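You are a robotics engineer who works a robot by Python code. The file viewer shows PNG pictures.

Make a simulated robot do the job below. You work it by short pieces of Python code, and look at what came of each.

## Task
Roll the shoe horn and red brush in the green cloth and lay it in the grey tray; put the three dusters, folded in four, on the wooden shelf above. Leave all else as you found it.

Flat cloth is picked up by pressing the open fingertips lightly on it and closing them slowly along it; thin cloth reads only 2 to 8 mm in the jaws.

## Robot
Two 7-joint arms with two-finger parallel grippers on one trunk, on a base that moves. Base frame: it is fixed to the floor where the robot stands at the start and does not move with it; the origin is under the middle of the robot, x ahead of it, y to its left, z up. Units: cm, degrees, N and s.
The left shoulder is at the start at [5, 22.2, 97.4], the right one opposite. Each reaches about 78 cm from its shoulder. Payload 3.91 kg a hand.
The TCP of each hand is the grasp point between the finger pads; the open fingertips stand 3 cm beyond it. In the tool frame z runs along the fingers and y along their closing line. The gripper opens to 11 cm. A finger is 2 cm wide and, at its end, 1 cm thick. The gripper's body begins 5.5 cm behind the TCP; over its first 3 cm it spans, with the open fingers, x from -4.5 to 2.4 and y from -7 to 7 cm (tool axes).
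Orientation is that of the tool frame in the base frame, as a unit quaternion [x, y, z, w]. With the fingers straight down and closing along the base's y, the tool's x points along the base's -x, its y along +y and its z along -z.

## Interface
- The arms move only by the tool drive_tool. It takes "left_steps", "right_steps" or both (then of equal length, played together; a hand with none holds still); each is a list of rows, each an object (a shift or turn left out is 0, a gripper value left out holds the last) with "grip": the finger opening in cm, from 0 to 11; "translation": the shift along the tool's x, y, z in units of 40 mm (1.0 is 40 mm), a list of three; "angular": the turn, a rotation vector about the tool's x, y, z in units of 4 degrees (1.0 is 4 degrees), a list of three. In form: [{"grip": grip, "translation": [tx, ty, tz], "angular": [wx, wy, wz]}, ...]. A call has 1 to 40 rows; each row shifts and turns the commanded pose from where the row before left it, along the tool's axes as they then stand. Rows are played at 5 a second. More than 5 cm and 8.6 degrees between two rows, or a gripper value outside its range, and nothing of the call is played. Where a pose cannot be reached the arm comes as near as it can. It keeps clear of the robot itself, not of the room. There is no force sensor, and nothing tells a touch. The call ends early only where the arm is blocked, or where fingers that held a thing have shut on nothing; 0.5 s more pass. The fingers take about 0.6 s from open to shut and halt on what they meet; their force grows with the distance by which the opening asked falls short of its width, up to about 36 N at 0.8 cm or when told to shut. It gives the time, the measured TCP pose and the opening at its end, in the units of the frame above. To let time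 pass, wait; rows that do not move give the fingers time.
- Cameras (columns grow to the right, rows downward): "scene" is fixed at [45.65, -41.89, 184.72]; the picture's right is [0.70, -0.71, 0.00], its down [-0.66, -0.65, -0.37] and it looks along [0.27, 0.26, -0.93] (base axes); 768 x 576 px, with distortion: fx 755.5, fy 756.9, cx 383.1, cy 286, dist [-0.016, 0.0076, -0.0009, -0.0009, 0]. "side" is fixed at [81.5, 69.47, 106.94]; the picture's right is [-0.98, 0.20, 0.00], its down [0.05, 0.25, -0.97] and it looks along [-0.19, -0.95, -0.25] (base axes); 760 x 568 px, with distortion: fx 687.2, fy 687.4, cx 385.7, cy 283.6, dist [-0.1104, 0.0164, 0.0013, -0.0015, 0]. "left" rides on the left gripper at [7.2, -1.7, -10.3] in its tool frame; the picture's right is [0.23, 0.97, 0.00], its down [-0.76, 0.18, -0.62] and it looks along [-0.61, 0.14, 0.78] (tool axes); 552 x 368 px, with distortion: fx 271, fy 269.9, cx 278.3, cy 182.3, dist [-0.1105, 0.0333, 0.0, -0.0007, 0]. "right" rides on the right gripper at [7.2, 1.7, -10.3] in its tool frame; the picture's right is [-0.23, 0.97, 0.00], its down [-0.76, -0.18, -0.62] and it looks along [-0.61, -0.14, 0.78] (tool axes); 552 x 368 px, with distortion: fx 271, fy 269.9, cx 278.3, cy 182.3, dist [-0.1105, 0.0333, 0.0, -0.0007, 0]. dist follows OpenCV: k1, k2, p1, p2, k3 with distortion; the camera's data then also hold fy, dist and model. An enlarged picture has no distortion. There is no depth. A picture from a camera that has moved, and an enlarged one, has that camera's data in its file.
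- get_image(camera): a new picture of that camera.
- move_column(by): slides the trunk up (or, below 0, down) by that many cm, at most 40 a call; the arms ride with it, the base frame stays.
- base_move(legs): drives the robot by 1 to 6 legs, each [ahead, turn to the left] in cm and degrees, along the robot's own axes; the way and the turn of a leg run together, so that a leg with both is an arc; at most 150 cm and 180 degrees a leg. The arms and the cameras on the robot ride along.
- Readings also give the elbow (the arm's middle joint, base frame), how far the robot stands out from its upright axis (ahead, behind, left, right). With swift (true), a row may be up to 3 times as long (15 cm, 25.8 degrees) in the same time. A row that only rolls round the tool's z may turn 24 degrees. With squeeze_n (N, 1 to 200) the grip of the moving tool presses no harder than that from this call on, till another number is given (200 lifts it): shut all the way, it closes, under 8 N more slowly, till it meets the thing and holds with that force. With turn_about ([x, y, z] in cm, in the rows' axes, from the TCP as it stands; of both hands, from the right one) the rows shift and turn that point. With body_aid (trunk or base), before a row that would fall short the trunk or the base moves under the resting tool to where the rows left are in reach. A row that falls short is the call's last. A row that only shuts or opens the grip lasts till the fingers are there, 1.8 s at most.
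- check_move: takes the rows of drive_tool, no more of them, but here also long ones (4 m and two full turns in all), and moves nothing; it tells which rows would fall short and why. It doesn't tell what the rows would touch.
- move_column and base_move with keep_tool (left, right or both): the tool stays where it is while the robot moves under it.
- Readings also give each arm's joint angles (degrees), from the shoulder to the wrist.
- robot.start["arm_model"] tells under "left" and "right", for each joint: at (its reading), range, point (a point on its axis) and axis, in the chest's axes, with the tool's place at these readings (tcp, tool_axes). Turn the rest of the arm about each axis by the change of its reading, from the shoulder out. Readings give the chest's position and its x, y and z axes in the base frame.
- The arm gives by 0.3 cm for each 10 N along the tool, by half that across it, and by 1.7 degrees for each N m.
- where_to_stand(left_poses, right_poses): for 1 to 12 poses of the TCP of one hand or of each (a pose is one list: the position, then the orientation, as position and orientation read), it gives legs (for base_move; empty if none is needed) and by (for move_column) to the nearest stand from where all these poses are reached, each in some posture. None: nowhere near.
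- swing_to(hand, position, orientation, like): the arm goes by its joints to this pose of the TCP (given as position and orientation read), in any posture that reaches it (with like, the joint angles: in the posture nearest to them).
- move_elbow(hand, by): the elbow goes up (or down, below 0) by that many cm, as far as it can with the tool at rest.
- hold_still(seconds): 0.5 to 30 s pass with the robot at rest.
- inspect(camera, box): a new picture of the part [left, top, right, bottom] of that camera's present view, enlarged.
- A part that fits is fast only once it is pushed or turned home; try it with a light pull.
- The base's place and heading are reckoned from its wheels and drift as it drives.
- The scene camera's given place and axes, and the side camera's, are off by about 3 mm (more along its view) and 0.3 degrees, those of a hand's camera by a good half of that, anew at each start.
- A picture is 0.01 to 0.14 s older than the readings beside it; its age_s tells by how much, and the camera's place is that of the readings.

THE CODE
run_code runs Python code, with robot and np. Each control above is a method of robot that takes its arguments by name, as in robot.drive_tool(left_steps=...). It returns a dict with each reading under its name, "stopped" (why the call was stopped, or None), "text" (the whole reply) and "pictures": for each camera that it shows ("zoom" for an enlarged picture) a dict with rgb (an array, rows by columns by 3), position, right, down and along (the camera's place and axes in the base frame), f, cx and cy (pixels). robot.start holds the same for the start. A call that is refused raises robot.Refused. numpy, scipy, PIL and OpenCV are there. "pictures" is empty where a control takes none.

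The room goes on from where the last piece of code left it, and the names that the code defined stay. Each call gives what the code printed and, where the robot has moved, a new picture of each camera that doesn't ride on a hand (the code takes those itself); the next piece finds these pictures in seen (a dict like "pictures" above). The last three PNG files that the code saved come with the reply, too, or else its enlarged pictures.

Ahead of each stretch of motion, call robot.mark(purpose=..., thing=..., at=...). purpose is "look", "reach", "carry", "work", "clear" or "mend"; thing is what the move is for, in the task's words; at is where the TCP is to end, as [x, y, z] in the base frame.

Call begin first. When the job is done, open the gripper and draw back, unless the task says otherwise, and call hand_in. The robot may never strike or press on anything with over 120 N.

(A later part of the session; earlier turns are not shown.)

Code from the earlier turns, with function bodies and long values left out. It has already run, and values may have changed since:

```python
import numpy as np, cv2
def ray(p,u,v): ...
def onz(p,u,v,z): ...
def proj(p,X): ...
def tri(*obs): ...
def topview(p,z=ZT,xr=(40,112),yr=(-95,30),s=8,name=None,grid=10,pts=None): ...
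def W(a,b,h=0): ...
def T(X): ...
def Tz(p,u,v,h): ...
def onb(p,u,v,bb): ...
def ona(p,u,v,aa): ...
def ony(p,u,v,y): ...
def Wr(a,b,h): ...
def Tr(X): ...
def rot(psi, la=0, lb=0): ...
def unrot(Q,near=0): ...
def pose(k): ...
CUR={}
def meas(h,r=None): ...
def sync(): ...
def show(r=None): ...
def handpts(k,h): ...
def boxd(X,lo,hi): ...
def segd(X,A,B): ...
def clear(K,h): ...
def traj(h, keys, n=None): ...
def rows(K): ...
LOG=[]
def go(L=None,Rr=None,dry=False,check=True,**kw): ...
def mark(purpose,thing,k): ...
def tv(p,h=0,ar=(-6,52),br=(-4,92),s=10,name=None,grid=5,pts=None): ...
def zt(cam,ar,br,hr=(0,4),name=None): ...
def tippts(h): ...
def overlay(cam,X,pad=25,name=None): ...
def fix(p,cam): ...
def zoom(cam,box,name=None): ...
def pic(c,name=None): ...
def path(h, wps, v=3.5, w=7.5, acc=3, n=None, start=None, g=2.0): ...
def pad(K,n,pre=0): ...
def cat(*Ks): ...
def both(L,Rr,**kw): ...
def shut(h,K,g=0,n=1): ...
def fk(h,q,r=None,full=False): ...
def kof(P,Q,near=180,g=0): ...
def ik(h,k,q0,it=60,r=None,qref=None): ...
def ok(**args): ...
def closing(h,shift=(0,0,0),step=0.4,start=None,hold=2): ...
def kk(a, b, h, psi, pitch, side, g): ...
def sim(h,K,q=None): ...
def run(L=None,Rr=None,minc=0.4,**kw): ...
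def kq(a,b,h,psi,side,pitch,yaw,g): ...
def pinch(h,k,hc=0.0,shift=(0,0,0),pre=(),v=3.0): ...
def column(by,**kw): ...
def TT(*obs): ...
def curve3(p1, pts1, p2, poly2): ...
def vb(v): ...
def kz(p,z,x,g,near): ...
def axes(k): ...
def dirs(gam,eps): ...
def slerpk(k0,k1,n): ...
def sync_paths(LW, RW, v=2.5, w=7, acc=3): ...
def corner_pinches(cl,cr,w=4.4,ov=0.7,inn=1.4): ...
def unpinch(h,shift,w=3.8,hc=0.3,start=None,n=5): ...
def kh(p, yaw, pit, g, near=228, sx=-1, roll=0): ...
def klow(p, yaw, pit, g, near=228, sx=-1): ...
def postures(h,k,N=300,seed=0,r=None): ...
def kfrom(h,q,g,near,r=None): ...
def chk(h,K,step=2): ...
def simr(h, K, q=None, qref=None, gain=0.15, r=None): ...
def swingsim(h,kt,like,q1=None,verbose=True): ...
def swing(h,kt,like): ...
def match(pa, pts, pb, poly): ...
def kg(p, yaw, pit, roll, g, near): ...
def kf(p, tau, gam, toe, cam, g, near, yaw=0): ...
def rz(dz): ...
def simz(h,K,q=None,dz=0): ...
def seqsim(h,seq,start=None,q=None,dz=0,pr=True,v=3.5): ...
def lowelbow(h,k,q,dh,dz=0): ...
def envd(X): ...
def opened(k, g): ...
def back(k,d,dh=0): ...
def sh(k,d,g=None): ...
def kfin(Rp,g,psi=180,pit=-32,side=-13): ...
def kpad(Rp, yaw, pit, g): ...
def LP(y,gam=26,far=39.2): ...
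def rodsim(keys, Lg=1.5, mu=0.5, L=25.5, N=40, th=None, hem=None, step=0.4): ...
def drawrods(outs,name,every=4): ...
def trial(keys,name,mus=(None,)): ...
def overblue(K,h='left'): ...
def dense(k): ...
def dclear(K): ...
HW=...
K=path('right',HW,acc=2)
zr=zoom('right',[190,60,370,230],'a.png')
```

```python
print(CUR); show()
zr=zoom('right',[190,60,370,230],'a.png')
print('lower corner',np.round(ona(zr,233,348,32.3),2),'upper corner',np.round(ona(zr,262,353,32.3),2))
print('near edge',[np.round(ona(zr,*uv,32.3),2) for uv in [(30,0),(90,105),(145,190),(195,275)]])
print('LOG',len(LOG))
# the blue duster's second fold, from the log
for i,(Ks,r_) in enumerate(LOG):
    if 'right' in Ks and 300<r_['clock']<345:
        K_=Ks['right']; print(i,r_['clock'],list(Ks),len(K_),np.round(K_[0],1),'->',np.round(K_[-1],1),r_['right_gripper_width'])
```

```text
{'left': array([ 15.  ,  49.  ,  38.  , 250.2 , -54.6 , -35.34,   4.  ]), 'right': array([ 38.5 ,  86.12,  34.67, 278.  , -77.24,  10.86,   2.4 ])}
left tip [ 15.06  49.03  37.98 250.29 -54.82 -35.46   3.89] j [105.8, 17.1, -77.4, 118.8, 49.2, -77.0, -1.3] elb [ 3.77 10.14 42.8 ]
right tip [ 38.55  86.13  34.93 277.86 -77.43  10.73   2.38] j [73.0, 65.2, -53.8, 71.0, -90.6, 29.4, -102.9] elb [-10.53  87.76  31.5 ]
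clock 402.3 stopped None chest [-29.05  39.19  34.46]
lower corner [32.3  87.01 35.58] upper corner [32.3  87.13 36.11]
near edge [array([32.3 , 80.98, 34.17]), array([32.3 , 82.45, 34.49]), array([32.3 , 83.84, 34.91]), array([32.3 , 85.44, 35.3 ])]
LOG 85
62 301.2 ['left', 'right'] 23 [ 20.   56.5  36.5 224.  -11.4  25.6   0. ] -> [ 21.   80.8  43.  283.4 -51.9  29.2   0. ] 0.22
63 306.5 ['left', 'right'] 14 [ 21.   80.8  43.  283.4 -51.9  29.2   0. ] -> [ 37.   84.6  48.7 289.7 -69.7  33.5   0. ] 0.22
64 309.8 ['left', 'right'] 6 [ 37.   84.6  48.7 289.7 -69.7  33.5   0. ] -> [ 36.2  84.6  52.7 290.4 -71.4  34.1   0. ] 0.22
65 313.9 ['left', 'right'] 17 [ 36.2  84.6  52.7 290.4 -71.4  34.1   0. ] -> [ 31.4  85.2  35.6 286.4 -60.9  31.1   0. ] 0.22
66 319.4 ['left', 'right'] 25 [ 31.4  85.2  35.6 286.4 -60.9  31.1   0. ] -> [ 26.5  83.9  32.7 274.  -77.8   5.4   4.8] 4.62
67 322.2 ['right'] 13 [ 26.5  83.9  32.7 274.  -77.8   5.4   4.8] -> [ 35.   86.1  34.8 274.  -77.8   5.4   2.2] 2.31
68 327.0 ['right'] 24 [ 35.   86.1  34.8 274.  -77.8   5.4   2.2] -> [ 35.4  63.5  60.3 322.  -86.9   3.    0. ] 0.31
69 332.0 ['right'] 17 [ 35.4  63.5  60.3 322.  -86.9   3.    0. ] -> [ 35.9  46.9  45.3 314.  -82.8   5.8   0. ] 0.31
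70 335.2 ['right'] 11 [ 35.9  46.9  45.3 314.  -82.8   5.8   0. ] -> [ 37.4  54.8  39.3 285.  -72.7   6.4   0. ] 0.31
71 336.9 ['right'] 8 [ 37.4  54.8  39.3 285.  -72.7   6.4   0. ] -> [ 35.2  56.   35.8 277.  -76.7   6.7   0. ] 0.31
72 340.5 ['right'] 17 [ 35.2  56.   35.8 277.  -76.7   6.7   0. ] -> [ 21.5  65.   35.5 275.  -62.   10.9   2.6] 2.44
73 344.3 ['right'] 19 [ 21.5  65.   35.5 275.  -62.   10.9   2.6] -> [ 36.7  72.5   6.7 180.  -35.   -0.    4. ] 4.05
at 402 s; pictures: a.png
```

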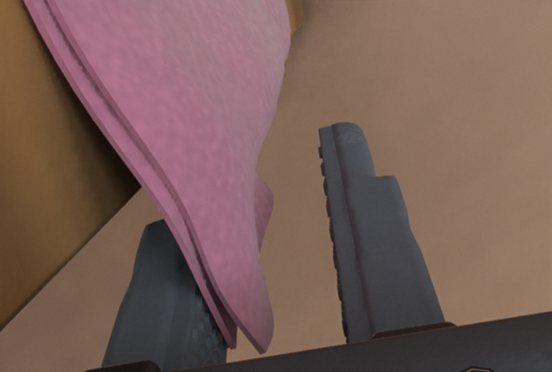

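```python
def desc(k,dl=0):
    ax=axes(k);x,y,z=ax[0],ax[1],ax[2];d=np.radians(dl);e=z*np.cos(d)-x*np.sin(d);s=x*np.cos(d)+z*np.sin(d)
    return np.round([k[0],k[1],k[2],np.degrees(np.arctan2(e[1],e[0])),-np.degrees(np.arcsin(e[2])),np.degrees(np.arctan2(-s[2],-s[1])),k[6]],1)
print('now',desc(CUR['right'],8),np.round(axes(CUR['right']),2))
for i in (68,69,70,71,72):
    print(i)
    for k in LOG[i][0]['right']: print('  ',desc(k,4))
```

```text
now [38.5 86.1 34.7  0.2 11.9  1.7  2.4] [[-0.14 -0.99  0.  ]
 [ 0.21 -0.03  0.98]
 [ 0.97 -0.14 -0.21]]
68
   [35.  86.1 34.8  0.1 12.   0.8  2.2]
   [34.9 86.1 34.6  0.1 12.   0.8  1.5]
   [34.9 86.1 34.4  0.1 12.   0.8  0.7]
   [34.8 86.1 34.2  0.1 12.   0.8  0. ]
   [34.8 86.1 34.2  0.1 12.   0.8  0. ]
   [34.8 86.1 34.2  0.1 12.   0.8  0. ]
   [34.9 86.  34.6  0.1 11.8  1.4  0. ]
   [34.9 85.5 35.9  0.1 11.3  3.1  0. ]
   [34.9 84.6 37.9  0.1 10.4  6.3  0. ]
   [34.9 83.2 40.1  0.1  9.2 10.8  0. ]
   [35.  81.6 42.3  0.3  7.9 15.6  0. ]
   [35.  79.8 44.4  0.5  6.5 20.6  0. ]
   [35.  78.1 46.4  0.6  5.3 25.1  0. ]
   [35.  76.3 48.5  0.8  4.3 29.4  0. ]
   [35.1 74.5 50.5  0.9  3.2 33.6  0. ]
   [35.1 72.7 52.4  1.   2.3 37.5  0. ]
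   [35.2 70.7 54.3  1.   1.6 41.   0. ]
   [35.2 68.8 56.1  0.9  1.  43.9  0. ]
   [35.3 66.7 57.8  0.8  0.5 46.6  0. ]
   [35.4 64.9 59.2  0.7  0.1 48.6  0. ]
   [35.4 63.9 60.   0.6 -0.  49.7  0. ]
   [35.4 63.5 60.3  0.6 -0.1 50.1  0. ]
   [35.4 63.5 60.3  0.6 -0.1 50.1  0. ]
   [35.4 63.5 60.3  0.6 -0.1 50.1  0. ]
69
   [35.4 63.5 60.3  0.6 -0.1 50.1  0. ]
   [35.4 63.2 60.2  0.6 -0.1 50.1  0. ]
   [35.6 62.4 59.8  0.6 -0.1 50.1  0. ]
   [35.8 61.1 59.1  0.6 -0.1 50.1  0. ]
   [35.9 59.5 58.4  0.6 -0.1 50.1  0. ]
   [36.1 57.8 57.7  0.6 -0.1 50.1  0. ]
   [36.1 56.2 56.9  0.6 -0.1 50.1  0. ]
   [36.1 54.6 56.   0.6 -0.1 50.1  0. ]
   [36.1 53.2 55.   0.6 -0.1 50.1  0. ]
   [36.1 51.9 53.8  0.5  0.  49.5  0. ]
   [36.1 50.7 52.4  0.2  0.4 47.9  0. ]
   [36.  49.7 50.9 -0.   0.9 45.9  0. ]
   [36.  48.7 49.4 -0.3  1.5 44.3  0. ]
   [36.  47.9 47.8 -0.5  2.5 42.7  0. ]
   [35.9 47.3 46.4 -0.7  3.5 41.4  0. ]
   [35.9 47.  45.6 -0.9  4.2 40.5  0. ]
   [35.9 46.9 45.3 -0.9  4.4 40.3  0. ]
70
   [35.9 46.9 45.3 -0.9  4.4 40.3  0. ]
   [35.9 47.  45.1 -1.   4.7 39.6  0. ]
   [36.  47.4 44.5 -1.2  5.4 37.5  0. ]
   [36.1 48.2 43.5 -1.4  6.7 33.9  0. ]
   [36.3 49.2 42.5 -1.5  8.3 29.5  0. ]
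   [36.6 50.3 41.6 -1.3 10.2 24.7  0. ]
   [36.8 51.6 40.9 -1.1 12.1 20.   0. ]
   [37.1 52.8 40.2 -1.  13.8 16.   0. ]
   [37.2 53.9 39.7 -0.9 15.2 12.9  0. ]
   [37.4 54.6 39.4 -0.9 16.  11.3  0. ]
   [37.4 54.8 39.3 -0.9 16.3 10.7  0. ]
71
   [37.4 54.8 39.3 -0.9 16.3 10.7  0. ]
   [37.3 54.9 39.1 -0.9 16.3 10.3  0. ]
   [37.1 55.2 38.5 -0.9 16.4  9.   0. ]
   [36.8 55.5 37.8 -0.9 16.4  7.4  0. ]
   [36.2 55.7 37.1 -0.9 15.6  6.   0. ]
   [35.7 55.8 36.5 -0.9 14.4  4.6  0. ]
   [35.3 55.9 36.  -0.9 13.3  3.3  0. ]
   [35.2 56.  35.8 -0.9 12.8  2.8  0. ]
72
   [35.2 56.  35.8 -0.9 12.8  2.8  0. ]
   [35.2 55.9 36.1 -0.9 12.8  2.8  0.6]
   [35.3 55.9 36.3 -0.9 12.8  2.8  1.1]
   [35.3 55.9 36.6 -0.9 12.8  2.8  1.7]
   [35.3 55.9 36.6 -0.9 12.8  2.8  1.7]
   [35.3 56.1 36.6 -0.9 12.8  2.8  1.7]
   [35.2 56.7 36.5 -0.9 12.8  2.8  1.7]
   [35.  57.5 36.5 -0.9 12.8  2.8  1.7]
   [34.7 58.5 36.5 -0.9 12.8  2.8  1.7]
   [33.9 59.5 36.5 -0.9 12.8  2.8  1.7]
   [32.6 60.5 36.5 -1.1 13.4  2.8  1.7]
   [30.4 61.3 36.8 -2.2 15.8  2.3  1.9]
   [27.8 62.2 37.  -3.4 18.9  1.6  2.1]
   [25.7 63.1 36.9 -4.2 21.6  0.8  2.3]
   [23.6 64.  36.3 -4.9 24.4 -0.8  2.5]
   [22.  64.8 35.7 -5.4 26.5 -2.2  2.6]
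   [21.5 65.  35.5 -5.5 27.3 -2.6  2.6]
at 402 s; pictures: none, as the robot has not moved
```

```python
def ke(p,yaw,pit,dip,g,dl=8,near=290):
    y,t,d,D=np.radians([yaw,pit,dip,dl])
    e=np.array([np.cos(t)*np.cos(y),np.cos(t)*np.sin(y),-np.sin(t)])
    l=np.array([np.sin(y),-np.cos(y),0]); u=np.array([np.sin(t)*np.cos(y),np.sin(t)*np.sin(y),np.cos(t)])
    s=l*np.cos(d)-u*np.sin(d)
    return kz(p,e*np.cos(D)+s*np.sin(D),s*np.cos(D)-e*np.sin(D),g,near)
kc=ke((38.4,86.12,34.0),0.2,11.9,1.7,0)
print(np.round(kc,1),desc(kc,8),CUR['right'].round(1))
C=pad(np.linspace(CUR['right'],kc,5),6)
LIFT=[tuple(ke((38.3,85.3,37.5),0.2,10.5,6,0))+(2.2,),tuple(ke((37.6,83.2,44.5),0.4,6.5,20,0))+(2.8,),tuple(ke((36.6,81.3,51),0.8,3,35,0))+(2.6,),tuple(ke((35.7,80.6,56.5),0.8,0.8,46,0))+(1.8,),tuple(ke((35.4,80.8,60.3),0.6,0,50,0))+(1.2,)]
K1=path('right',LIFT,start=C[-1])
K=cat(C,K1); go(None,K,dry=True); print(dclear(K)[:12])
db=17.5
LAY=[ke((35.9,60+db,58.6),0.6,0,50,0),ke((36.1,56.5+db,57.1),0.6,0,50,0),ke((36.1,53+db,54.8),0.6,0,50,0),ke((36,49.2+db,50.2),0,1.2,45,0),ke((35.9,46.9+db,45.3),-0.9,4.4,40,0),ke((36.3,49+db,42.7),-1.5,8,30,0),ke((36.9,52+db,40.6),-1,12.5,19,0),ke((37.4,54.8+db,39.3),-1,16,10,0),ke((36.9,55.4+db,38),-1,16,7,0),ke((35.8,55.8+db,36.6),-1,14.5,4,0),ke((35.15,55.95+db,35.85),-1,13,3,0)]
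K2=path('right',[tuple(k) for k in LAY],start=K1[-1],v=1.7)
S=sim('right',cat(K,K2));print(np.round(S[::3]).astype(int)); print(clear(K2,'right')); print(dclear(K2)[-8:])
```

```text
[ 38.4  86.1  34.  278.  -77.2  10.8   0. ] [38.4 86.1 34.   0.2 11.9  1.7  0. ] [ 38.5  86.1  34.7 278.  -77.2  10.9   2.4]
right rows 23 max step [2.7 5.8] {'shelf': (0.4, 9), 'strut': (4.1, 2)}
every row is in reach
[(0.86, 0.68), (0.85, 0.68), (0.84, 0.67), (0.84, 0.66), (0.85, 0.66), (0.85, 0.66), (0.85, 0.66), (0.8, 0.61), (0.77, 0.5), (2.16, 0.35), (4.42, 1.63), (6.93, 3.96)]
[[  73   65  -54   71  -90   29 -103    0  -11   88   31   17   89   39]
 [  72   66  -54   72  -90   29 -103    0  -11   88   31   17   89   39]
 [  72   66  -54   72  -90   28 -103    0  -11   88   31   17   89   39]
 [  76   65  -54   72  -94   31 -103    0  -10   88   32   17   88   41]
 [  85   63  -55   75 -102   38 -108    0   -9   87   34   16   86   48]
 [  95   60  -55   75 -108   46 -118    0   -8   86   37   15   83   54]
 [ 102   57  -56   72 -110   51 -127    0   -7   85   39   14   82   59]
 [ 107   53  -56   66 -109   54 -134    0   -6   84   41   14   82   62]
 [ 108   52  -56   65 -110   54 -135    0   -6   84   41   14   82   63]
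 [ 105   53  -58   72 -114   53 -126    0   -6   84   41   14   79   61]
 [ 103   52  -59   81 -122   53 -115    0   -5   84   40   14   74   59]
 [  99   52  -61   88 -129   53 -104    0   -5   84   38   14   71   56]
 [  94   52  -61   94 -135   53  -92    0   -5   84   37   14   68   52]
 [  89   53  -61   98 -137   53  -84    0   -5   84   35   14   67   49]
 [  84   56  -58   95 -129   49  -78    0   -6   85   34   16   72   47]
 [  81   59  -56   89 -120   47  -74    0   -7   86   33   17   76   46]
 [  72   65  -54   97 -125   39  -62    0  -11   88   31   14   77   41]]
{'table': (32.6, 26), 'shelf': (0.3, 24), 'wall': (10.8, 22), 'strut': (3.4, 26), 'tray': (41.6, 26)}
[(6.25, 3.91), (5.49, 3.35), (4.94, 3.09), (4.14, 2.42), (2.78, 1.09), (1.81, 0.44), (1.25, 0.67), (1.06, 0.79)]
at 402 s; pictures: scene, side
```

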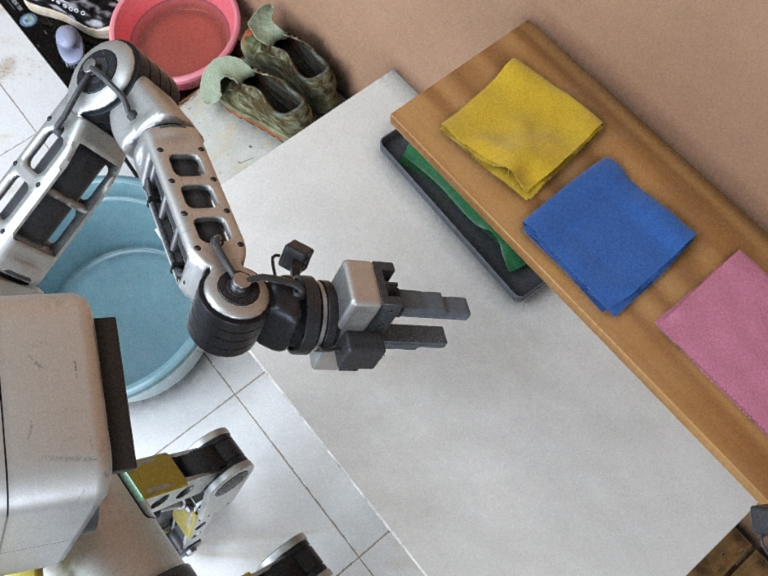

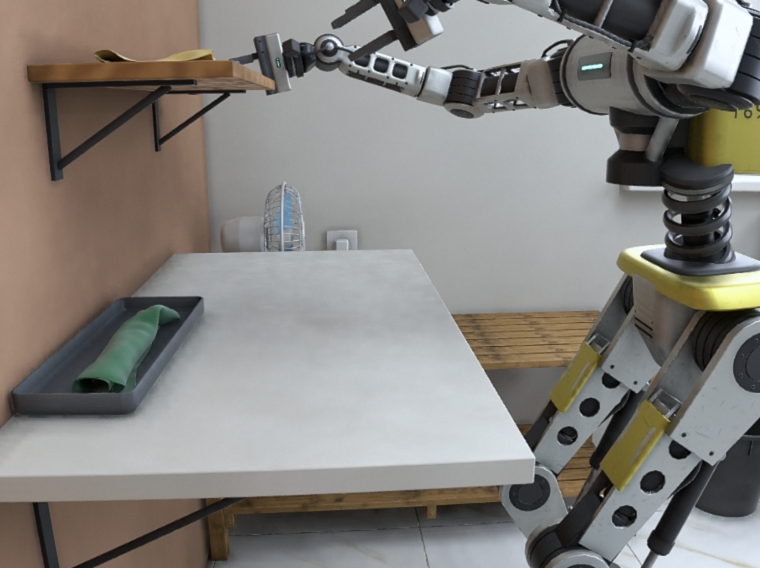

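```python
LIFT=[tuple(ke((38.3,86.0,37.8),0.2,10.5,6,0))+(2.0,),tuple(ke((37.6,83.7,44.5),0.4,6.5,20,0))+(2.8,),tuple(ke((36.6,81.5,51),0.8,3,35,0))+(2.6,),tuple(ke((35.7,80.7,56.5),0.8,0.8,46,0))+(1.7,),tuple(ke((35.4,80.8,60.3),0.6,0,50,0))+(1.1,)]
K1=path('right',LIFT,start=C[-1]);K=cat(C,K1);print(dclear(K)[:13])
mark('work','pink duster',K[-1])
r=run(None,K,minc=0.1); show(); print(r['right_gripper_width'])
pr=pic('right','a.png'); zs=zoom('side',[130,0,290,120],'b.png'); pl=pic('left','c.png')
```

```text
[(0.86, 0.68), (0.85, 0.68), (0.84, 0.67), (0.84, 0.66), (0.85, 0.66), (0.85, 0.66), (0.85, 0.66), (0.86, 0.67), (0.95, 0.73), (2.22, 0.92), (4.35, 1.85), (6.91, 3.98), (9.5, 6.39)]
right rows 23 max step [2.9 6.2] {'shelf': (0.8, 2), 'strut': (4.1, 2)}
left tip [ 15.07  49.06  37.98 250.29 -54.82 -35.46   3.89] j [105.8, 17.0, -77.4, 118.7, 49.2, -77.0, -1.2] elb [ 3.88 10.23 42.8 ]
right tip [ 35.41  80.77  60.54 324.07 -83.71   6.44   0.31] j [107.6, 51.9, -54.7, 64.5, -110.2, 55.0, -135.1] elb [-5.74 83.89 41.5 ]
clock 407.1 stopped None chest [-29.04  39.19  34.46]
0.31
at 408 s; pictures: scene, side, a.png, b.png, c.png
```

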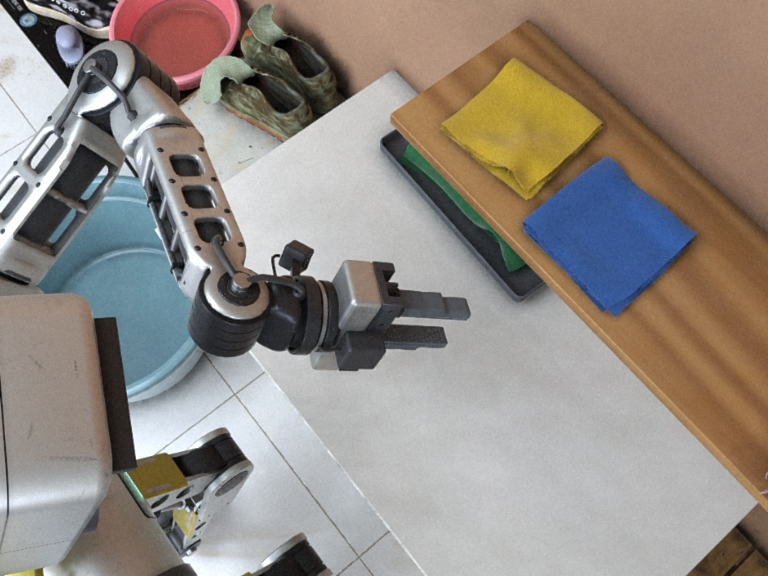

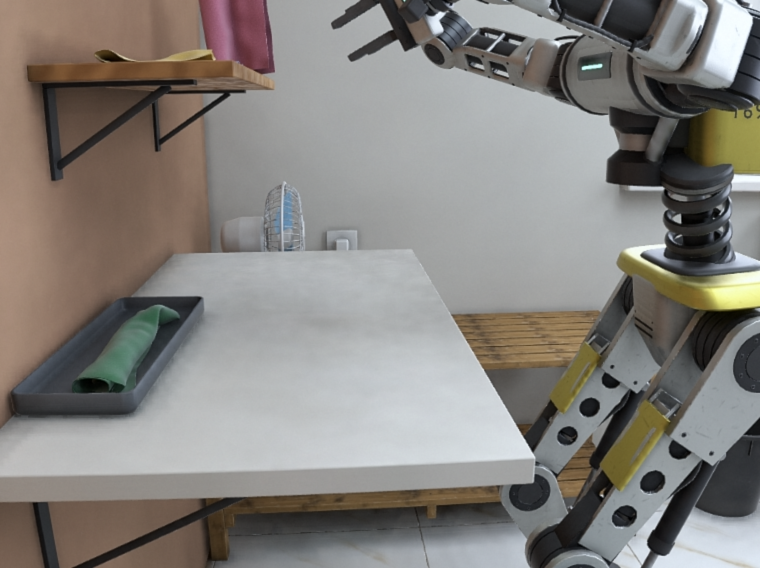

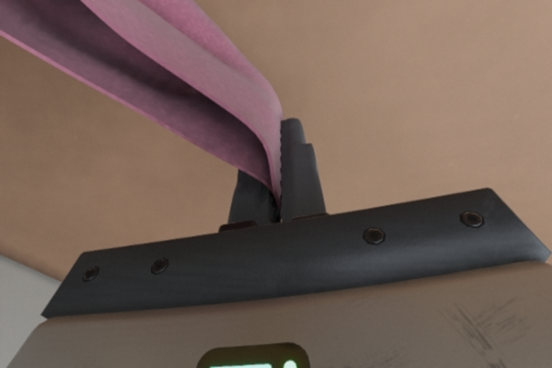

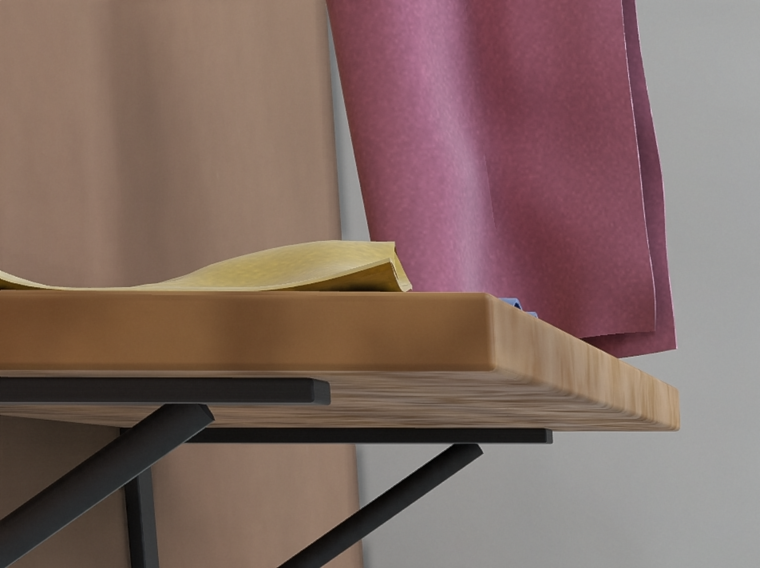

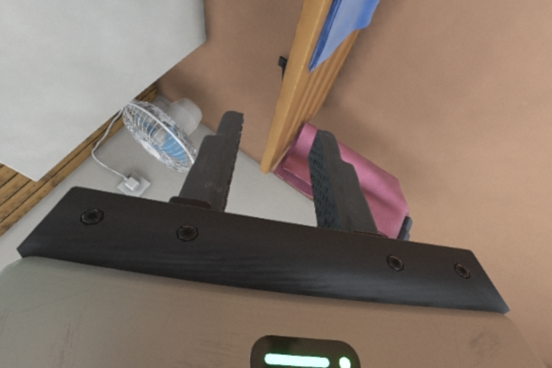

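```python
zs=zoom('side',[170,0,300,100],'a.png'); zl=zoom('left',[260,110,420,250],'b.png'); z2=zoom('scene',[700,420,768,530],'c.png')
```

```text
at 410 s; pictures: a.png, b.png, c.png
```

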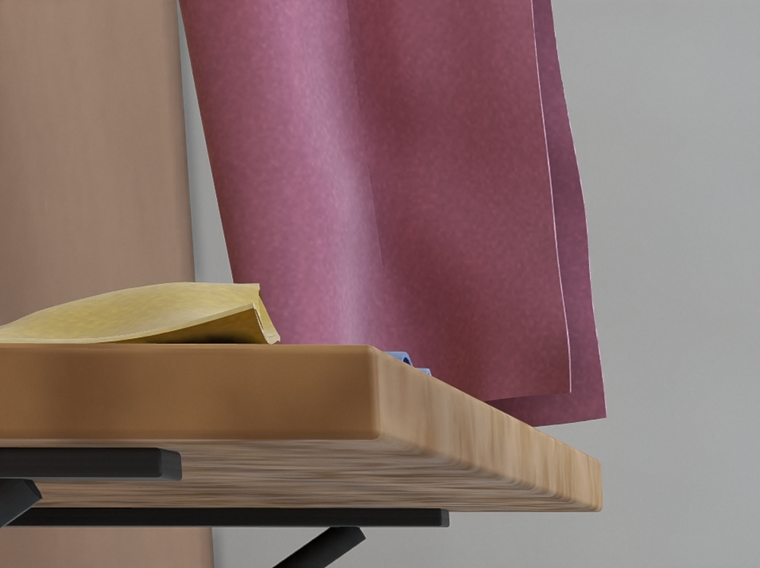

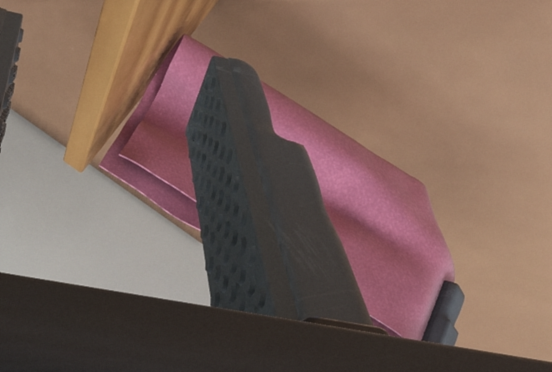

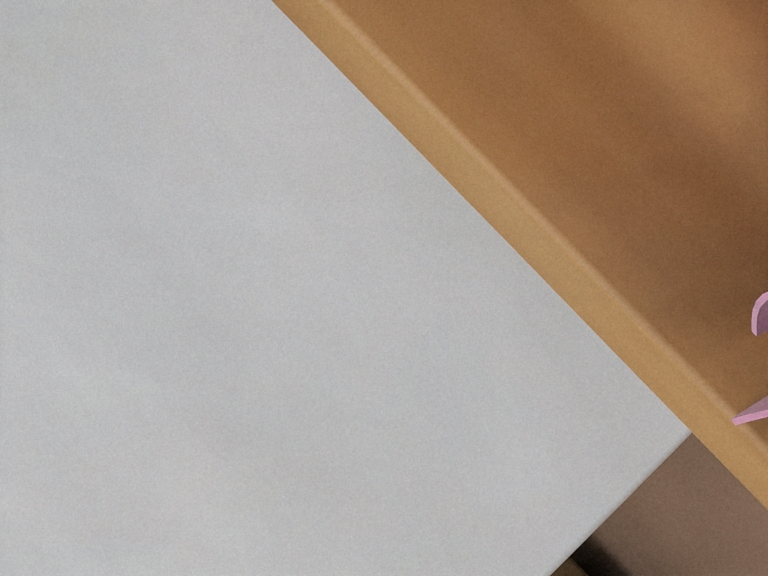

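```python
print('corner A (left layer)',TT((zs,570,391),(z2,756,335)),TT((zs,570,391),(zl,119,155)))
print('corner B (right layer)',TT((zs,606,417),(z2,735,423)),TT((zs,606,417),(zl,100,166)))
for bb in (78,79.5,81):
    print(bb,'far edge',[np.round(onb(zs,*uv,bb),1) for uv in [(178,0),(203,140),(232,280)]],'near',[np.round(onb(zs,*uv,bb),1) for uv in [(531,0),(553,200)]],[np.round(onb(zs,*uv,bb),1) for uv in [(551,0),(585,210)]])
    print('   left cam: far bottom',np.round(onb(zl,184,35,bb),1),'far top',np.round(onb(zl,425,183,bb),1),'mid',np.round(onb(zl,300,110,bb),1))
```

```text
corner A (left layer) (array([27.92, 78.63, 35.91]), [0.07, 0.07]) (array([27.85, 78.25, 35.94]), [0.09, 0.09])
corner B (right layer) (array([26.82, 79.56, 35.11]), [0.08, 0.08]) (array([26.78, 79.25, 35.21]), [0.15, 0.15])
78 far edge [array([39.9, 78. , 47.9]), array([39.3, 78. , 43.6]), array([38.7, 78. , 39.3])] near [array([28.5, 78. , 48. ]), array([28.1, 78. , 41.9])] [array([27.9, 78. , 48. ]), array([27.1, 78. , 41.6])]
   left cam: far bottom [38.9 78.  34.4] far top [40.1 78.  55. ] mid [39.2 78.  44.6]
79.5 far edge [array([40.1, 79.5, 48.1]), array([39.6, 79.5, 43.8]), array([38.9, 79.5, 39.4])] near [array([28.7, 79.5, 48.2]), array([28.2, 79.5, 42. ])] [array([28. , 79.5, 48.2]), array([27.2, 79.5, 41.7])]
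   left cam: far bottom [40.1 79.5 34.2] far top [41.2 79.5 55.5] mid [40.4 79.5 44.7]
81 far edge [array([40.4, 81. , 48.3]), array([39.9, 81. , 44. ]), array([39.2, 81. , 39.5])] near [array([28.8, 81. , 48.5]), array([28.3, 81. , 42.2])] [array([28.1, 81. , 48.5]), array([27.3, 81. , 41.9])]
   left cam: far bottom [41.2 81.  34. ] far top [42.4 81.  56. ] mid [41.5 81.  44.9]
at 410 s; pictures: none, as the robot has not moved
```

```python
LAY=[ke((35.7,61.6+db,59.8),0.6,-3.5,50,0),ke((35.9,59.6+db,58.5),0.6,-4,50,0),ke((36.0,56.3+db,57.0),0.6,-4,50,0),ke((36.1,53+db,54.7),0.6,-3.5,50,0),ke((36.1,49.2+db,50.2),0,-1,45,0),ke((36.0,46.9+db,45.3),-0.9,3.5,40,0)]
K=path('right',[tuple(LAY[0])+(0.8,)]+[tuple(k) for k in LAY[1:]],v=1.7,w=4)
for k in K: print(desc(k,8))
mark('work','pink duster',K[-1])
r=run(None,K); show(); print(r['right_gripper_width'])
z2=zoom('scene',[610,230,768,490],'a.png'); zl=zoom('left',[240,20,440,220],'b.png'); pr=pic('right','c.png')
```

```text
[35.4 80.8 60.3  0.6 -0.  50.   0. ]
[35.4 80.7 60.3  0.6 -0.4 50.   0. ]
[35.5 80.5 60.2  0.6 -1.4 50.   0. ]
[35.6 79.8 60.1  0.6 -2.8 50.   0. ]
[35.7 78.9 59.7  0.6 -3.6 50.   0. ]
[35.9 77.4 58.7  0.6 -4.  50.   0. ]
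[35.9 75.9 57.9  0.6 -4.  50.   0. ]
[36.  74.3 57.3  0.6 -4.  50.   0. ]
[36.  72.9 56.5  0.6 -4.  50.   0. ]
[36.1 71.5 55.5  0.6 -3.7 50.   0. ]
[36.1 70.2 54.4  0.6 -3.4 49.9  0. ]
[36.1 69.  53.2  0.5 -2.9 49.   0. ]
[36.1 67.9 51.9  0.3 -2.1 47.2  0. ]
[36.1 66.9 50.6  0.1 -1.3 45.4  0. ]
[36.1 66.1 49.2 -0.2 -0.2 43.9  0. ]
[36.1 65.3 47.7 -0.4  1.1 42.4  0. ]
[36.  64.8 46.4 -0.7  2.4 41.1  0. ]
[36.  64.5 45.6 -0.8  3.2 40.2  0. ]
[36.  64.4 45.3 -0.9  3.5 40.   0. ]
right rows 18 max step [1.8 2.1] {}
left tip [ 15.07  49.05  37.98 250.29 -54.82 -35.46   3.89] j [105.8, 17.0, -77.5, 118.8, 49.1, -77.0, -1.2] elb [ 3.88 10.23 42.8 ]
right tip [ 36.03  64.36  45.53 316.41 -80.75   9.91   0.31] j [88.0, 51.9, -59.5, 97.8, -138.3, 53.3, -85.7] elb [-4.44 83.84 34.89]
clock 413.9 stopped None chest [-29.05  39.18  34.52]
0.31
at 414 s; pictures: scene, side, a.png, b.png, c.png
```

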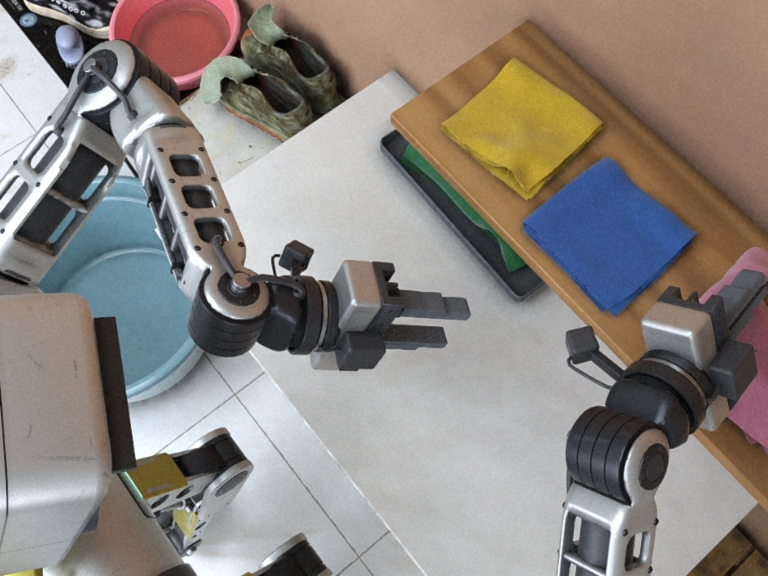

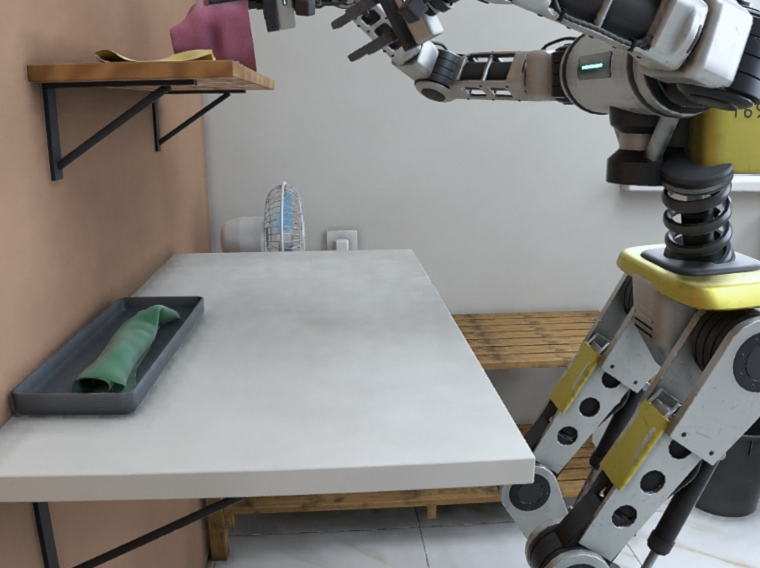

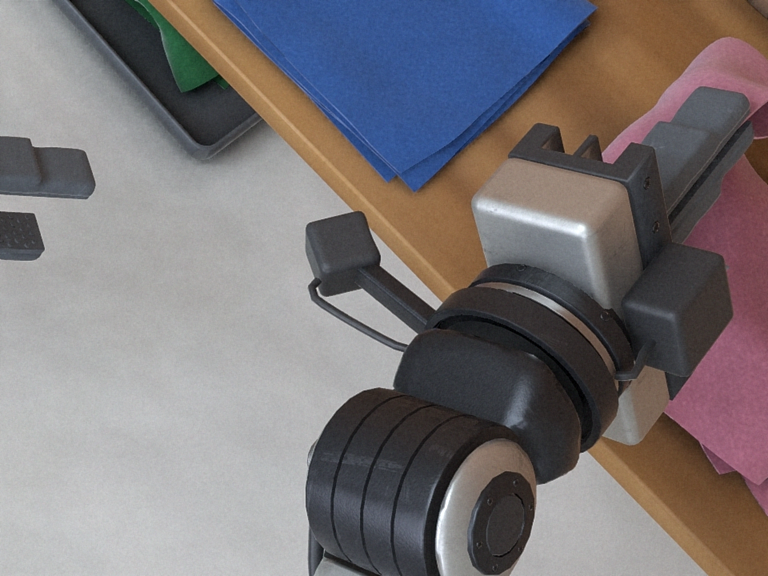

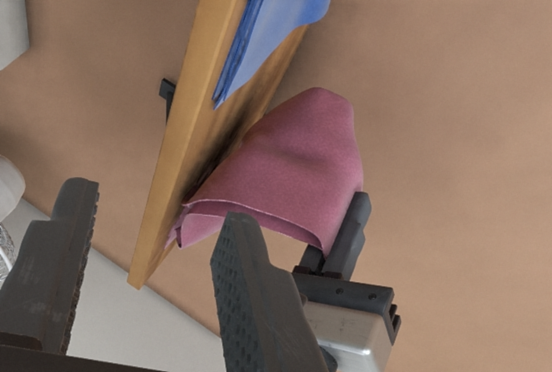

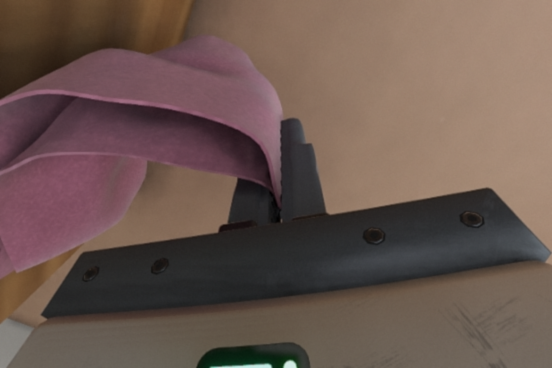

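```python
z3=zoom('scene',[690,330,768,480],'a.png'); zr=zoom('right',[0,20,290,300],'b.png')
tv(z3,34.0,(24,40),(64,84),35,'c.png',2)
```

```text
at 414 s; pictures: a.png, b.png, c.png
```

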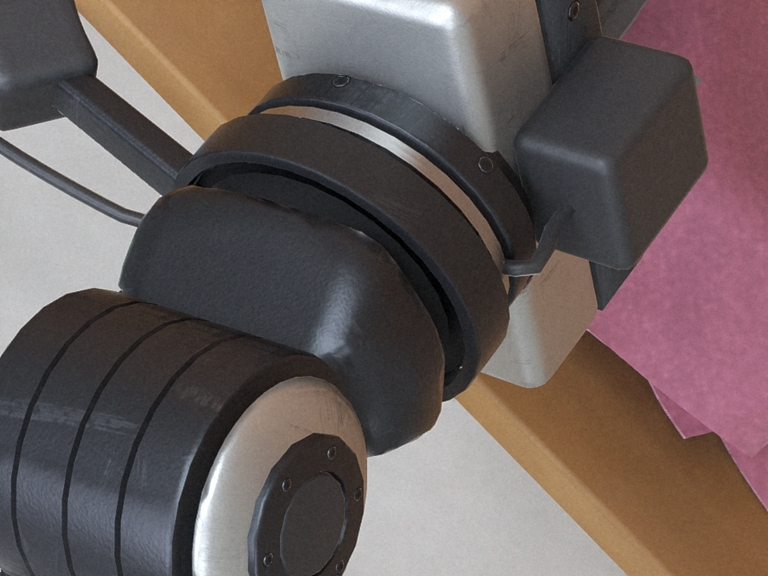

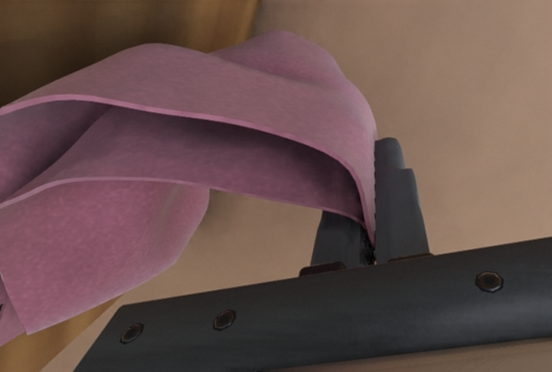

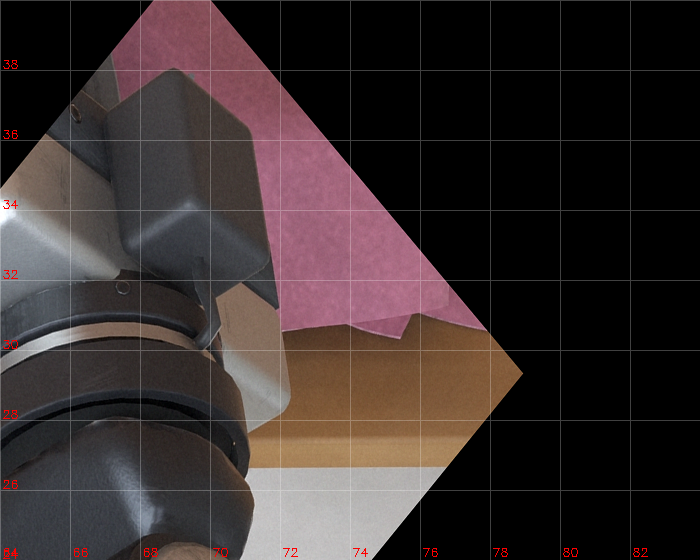

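```python
z3=zoom('scene',[725,410,768,470],'a.png'); zl=zoom('left',[275,105,345,175],'b.png'); zr=zoom('right',[0,70,170,340],'c.png')
```

```text
at 414 s; pictures: a.png, b.png, c.png
```

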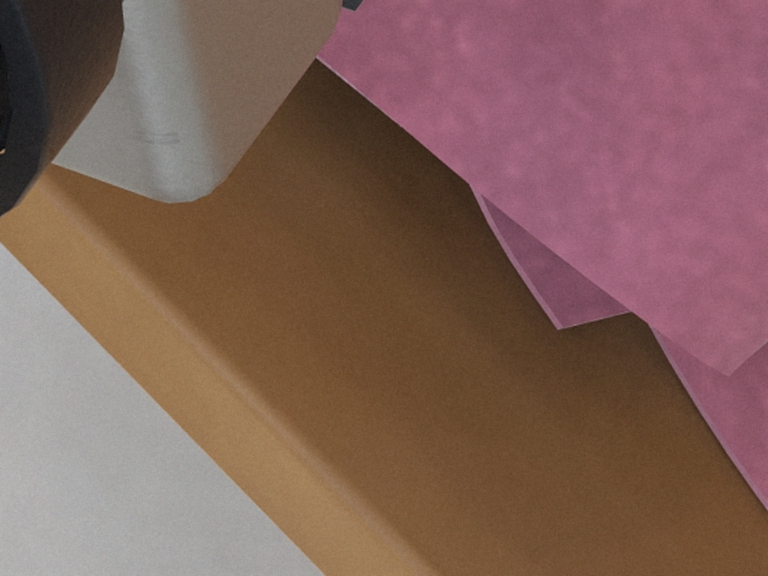

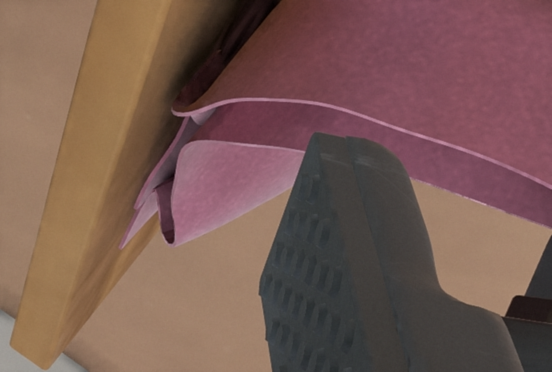

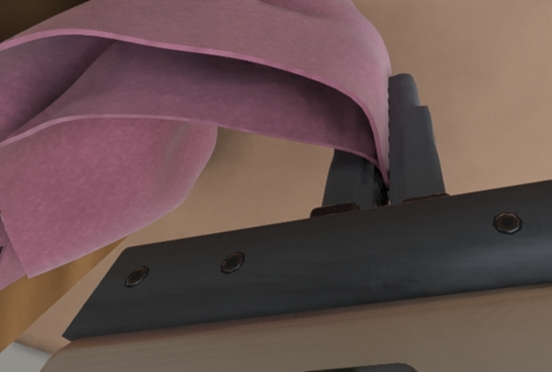

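```python
print('outer corner',TT((z3,559,328),(zl,135,207)))
print('fold tip',TT((z3,728,375),(zl,170,243)),TT((zr,27,278),(zl,170,243)))
print('last corner',np.round(Tz(zl,121,247,33.9),1),np.round(ona(zl,121,247,30),1))
for aa in (29.5,30.3):
    print(aa,'outer',[np.round(ona(zl,*uv,aa),1)[1:].tolist() for uv in [(552,188),(450,153),(350,113),(255,99),(210,108),(180,114),(173,108),(190,118),(170,150),(135,207)]])
    print(aa,'inner',[np.round(ona(zl,*uv,aa),1)[1:].tolist() for uv in [(552,228),(410,178),(305,150),(190,142),(176,170),(172,243),(160,200),(158,190),(121,247)]])
    print(aa,'R outer',[np.round(ona(zr,*uv,aa),1)[1:].tolist() for uv in [(385,170),(340,85),(230,58),(120,37),(60,33),(0,50)]])
    print(aa,'R inner',[np.round(ona(zr,*uv,aa),1)[1:].tolist() for uv in [(380,175),(330,147),(220,125),(120,114),(60,118),(0,146),(0,212),(27,278)]])
    print(aa,'R ridge',[np.round(ona(zr,*uv,aa),1)[1:].tolist() for uv in [(27,278)]],[np.round(Tz(zr,*uv,35.5),1).tolist() for uv in [(27,278),(100,248),(180,205),(215,135)]])
zs=zoom('side',[150,0,290,105],'a.png'); zl2=zoom('left',[280,50,400,170],'b.png')
```

```text
outer corner (array([30.39, 75.37, 34.09]), [0.09, 0.09])
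fold tip (array([30.63, 76.46, 35.56]), [0.12, 0.12]) (array([30.3 , 76.2 , 35.69]), [0.27, 0.27])
last corner [31.4 79.7 33.9] [30.  77.2 34.3]
29.5 outer [[62.3, 43.6], [63.3, 41.2], [64.1, 38.7], [65.8, 36.4], [67.2, 35.4], [68.2, 34.7], [68.2, 34.4], [68.1, 35.0], [70.0, 34.8], [73.7, 34.4]]
29.5 inner [[63.5, 44.2], [64.9, 40.8], [66.4, 38.1], [69.1, 35.2], [70.6, 35.1], [74.2, 35.9], [72.5, 35.0], [72.1, 34.9], [76.3, 34.4]]
29.5 R outer [[64.1, 46.0], [62.5, 43.9], [63.2, 41.3], [64.0, 38.7], [64.6, 37.3], [65.9, 35.9]]
29.5 R inner [[64.3, 45.9], [64.2, 44.3], [65.1, 41.5], [66.2, 38.9], [67.2, 37.4], [69.1, 35.7], [72.0, 35.5], [75.2, 36.3]]
29.5 R ridge [[75.2, 36.3]] [[30.3, 76.8, 35.5], [34.2, 79.2, 35.5], [42.6, 83.1, 35.5], [45.7, 77.4, 35.5]]
30.3 outer [[63.2, 43.7], [64.2, 41.2], [65.1, 38.6], [66.9, 36.2], [68.3, 35.2], [69.4, 34.4], [69.3, 34.2], [69.3, 34.8], [71.2, 34.6], [75.1, 34.2]]
30.3 inner [[64.4, 44.3], [65.9, 40.8], [67.5, 38.0], [70.3, 35.0], [71.9, 35.0], [75.6, 35.8], [73.8, 34.8], [73.4, 34.7], [77.8, 34.2]]
30.3 R outer [[64.6, 46.1], [62.8, 43.9], [63.6, 40.9], [64.5, 38.1], [65.1, 36.6], [66.5, 35.0]]
30.3 R inner [[64.8, 46.1], [64.7, 44.3], [65.7, 41.2], [66.8, 38.4], [67.9, 36.7], [70.1, 34.8], [73.3, 34.6], [76.8, 35.5]]
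30.3 R ridge [[76.8, 35.5]] [[30.3, 76.8, 35.5], [34.2, 79.2, 35.5], [42.6, 83.1, 35.5], [45.7, 77.4, 35.5]]
at 414 s; pictures: a.png, b.png
```

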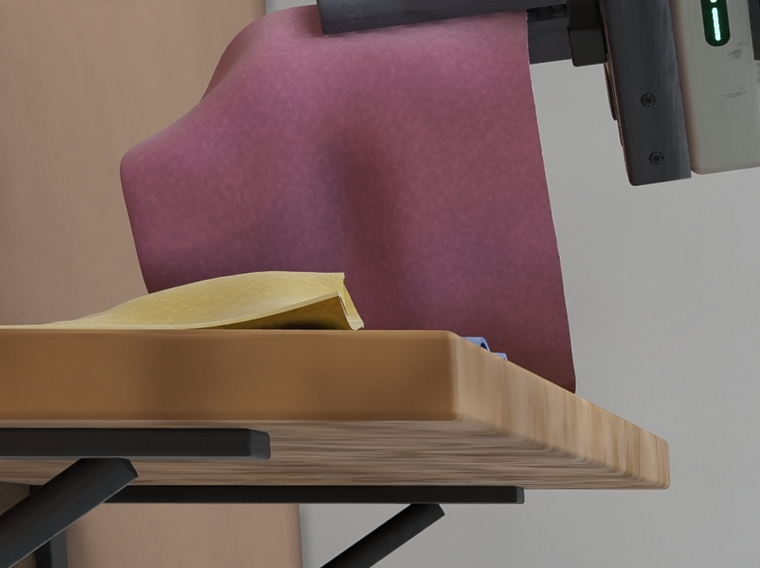

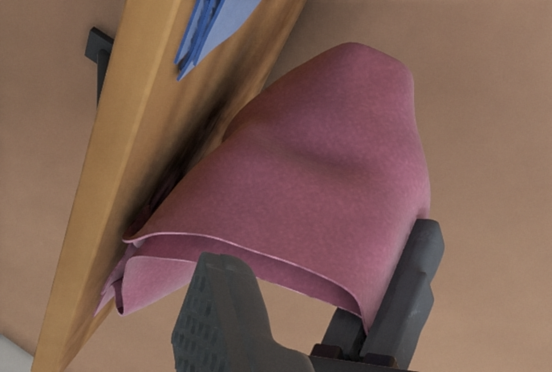

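```python
UP=[ke((35.6,65.0,49.3),-0.3,0.5,44,0),ke((35.1,67.2,53.6),0.3,-1.5,50,0)]
K=path('right',[tuple(k) for k in UP],v=1.5,w=4)
mark('mend','pink duster',K[-1])
r=run(None,K); show(); print(r['right_gripper_width'])
z3=zoom('scene',[660,300,768,490],'a.png'); zl=zoom('left',[270,50,430,200],'b.png'); zs=zoom('side',[150,0,290,105],'c.png')
```

```text
right rows 9 max step [1.5 1.9] {}
left tip [ 15.07  49.05  37.98 250.29 -54.82 -35.46   3.89] j [105.8, 17.0, -77.5, 118.8, 49.1, -77.0, -1.2] elb [ 3.88 10.23 42.8 ]
right tip [ 35.13  67.23  53.89 325.04 -85.07   7.41   0.31] j [97.8, 51.4, -59.1, 91.8, -132.7, 55.0, -101.9] elb [-4.56 83.65 38.2 ]
clock 416.1 stopped None chest [-29.05  39.19  34.52]
0.31
at 416 s; pictures: scene, side, a.png, b.png, c.png
```

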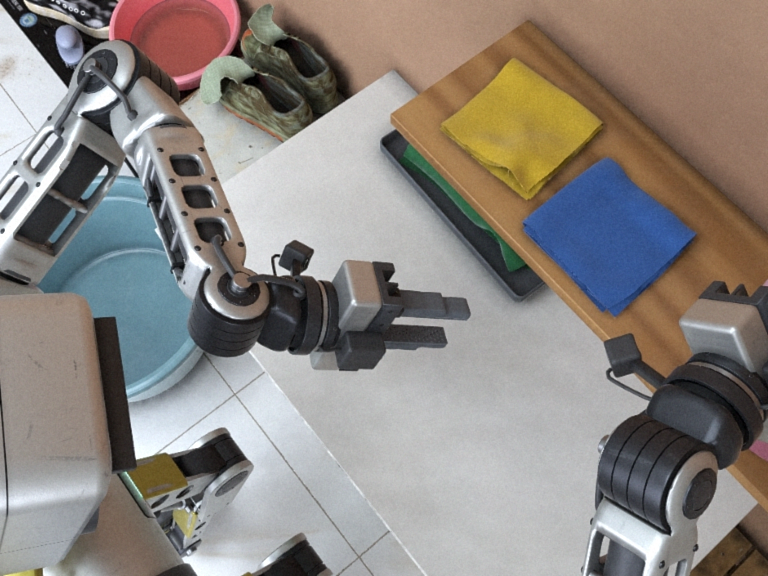

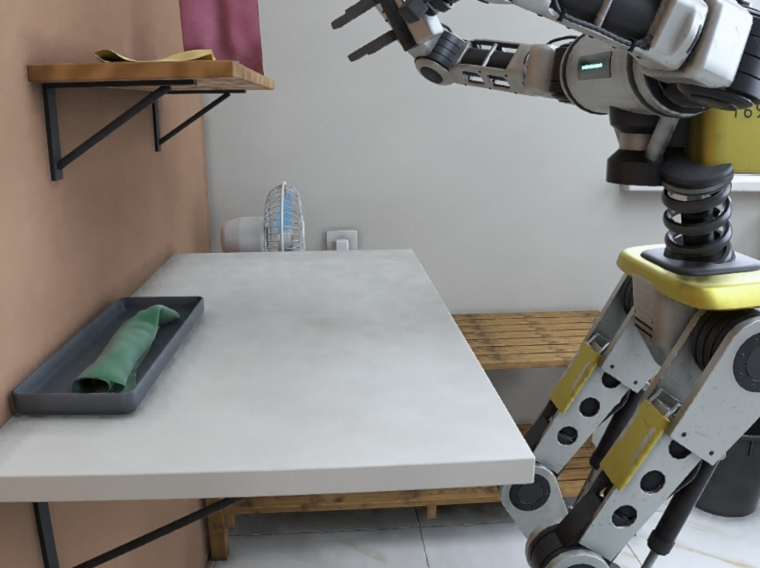

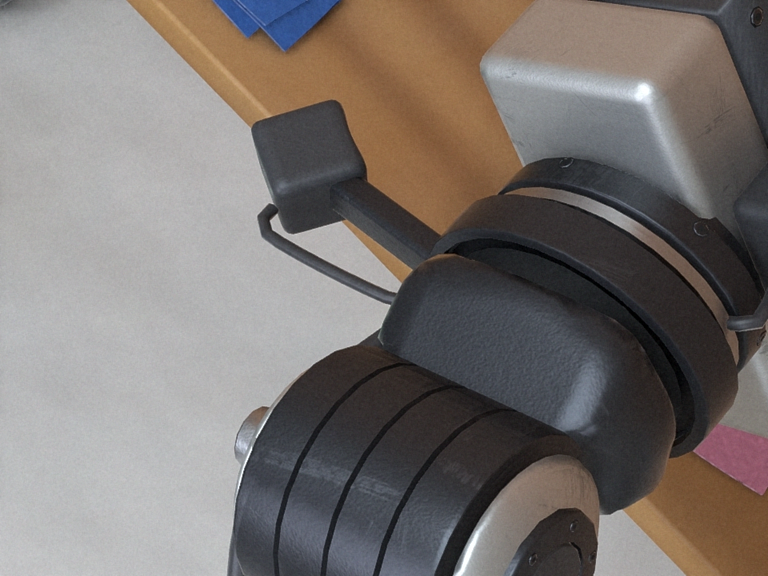

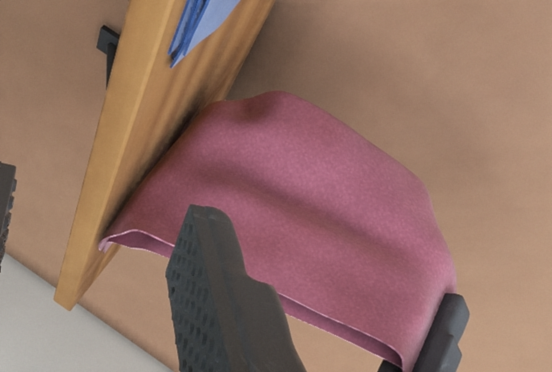

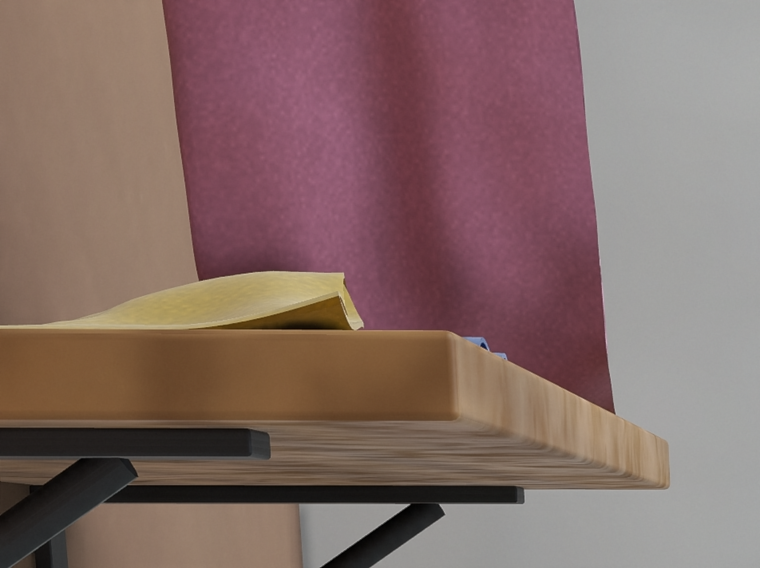

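```python
print('corner',np.round(Tz(z3,762,494,34.1),1),'edge',np.round(Tz(z3,695,453,34.3),1))
print('outer',[np.round(ona(zl,*uv,28.8),1)[1:].tolist() for uv in [(400,360),(385,340),(280,295),(172,245),(135,230),(110,236),(102,243)]])
print('far edge',[np.round(ona(zl,*uv,41.3),1)[1:].tolist() for uv in [(425,185),(350,135),(280,92),(245,98),(215,101),(195,120)]])
print('side far',[np.round(onb(zs,*uv,66),1).tolist() for uv in [(162,0),(180,150),(200,275)]],'near',[np.round(onb(zs,*uv,69),1).tolist() for uv in [(574,0),(598,240),(615,412)]])
zl=zoom('left',[270,85,375,165],'a.png'); pr=pic('right','b.png'); z4=zoom('scene',[735,430,768,475],'c.png')
```

```text
corner [30.4 77.8 34.1] edge [29.6 75.6 34.3]
outer [[65.6, 52.4], [64.9, 51.0], [66.9, 45.3], [69.0, 38.5], [69.9, 36.0], [72.3, 34.6], [73.7, 34.2]]
far edge [[66.1, 49.3], [66.0, 43.6], [66.2, 38.3], [68.2, 36.5], [69.9, 34.7], [72.5, 34.0]]
side far [[40.9, 66.0, 46.2], [40.7, 66.0, 41.8], [40.4, 66.0, 38.2]] near [[28.6, 69.0, 46.8], [28.2, 69.0, 39.5], [27.9, 69.0, 34.2]]
at 416 s; pictures: a.png, b.png, c.png
```

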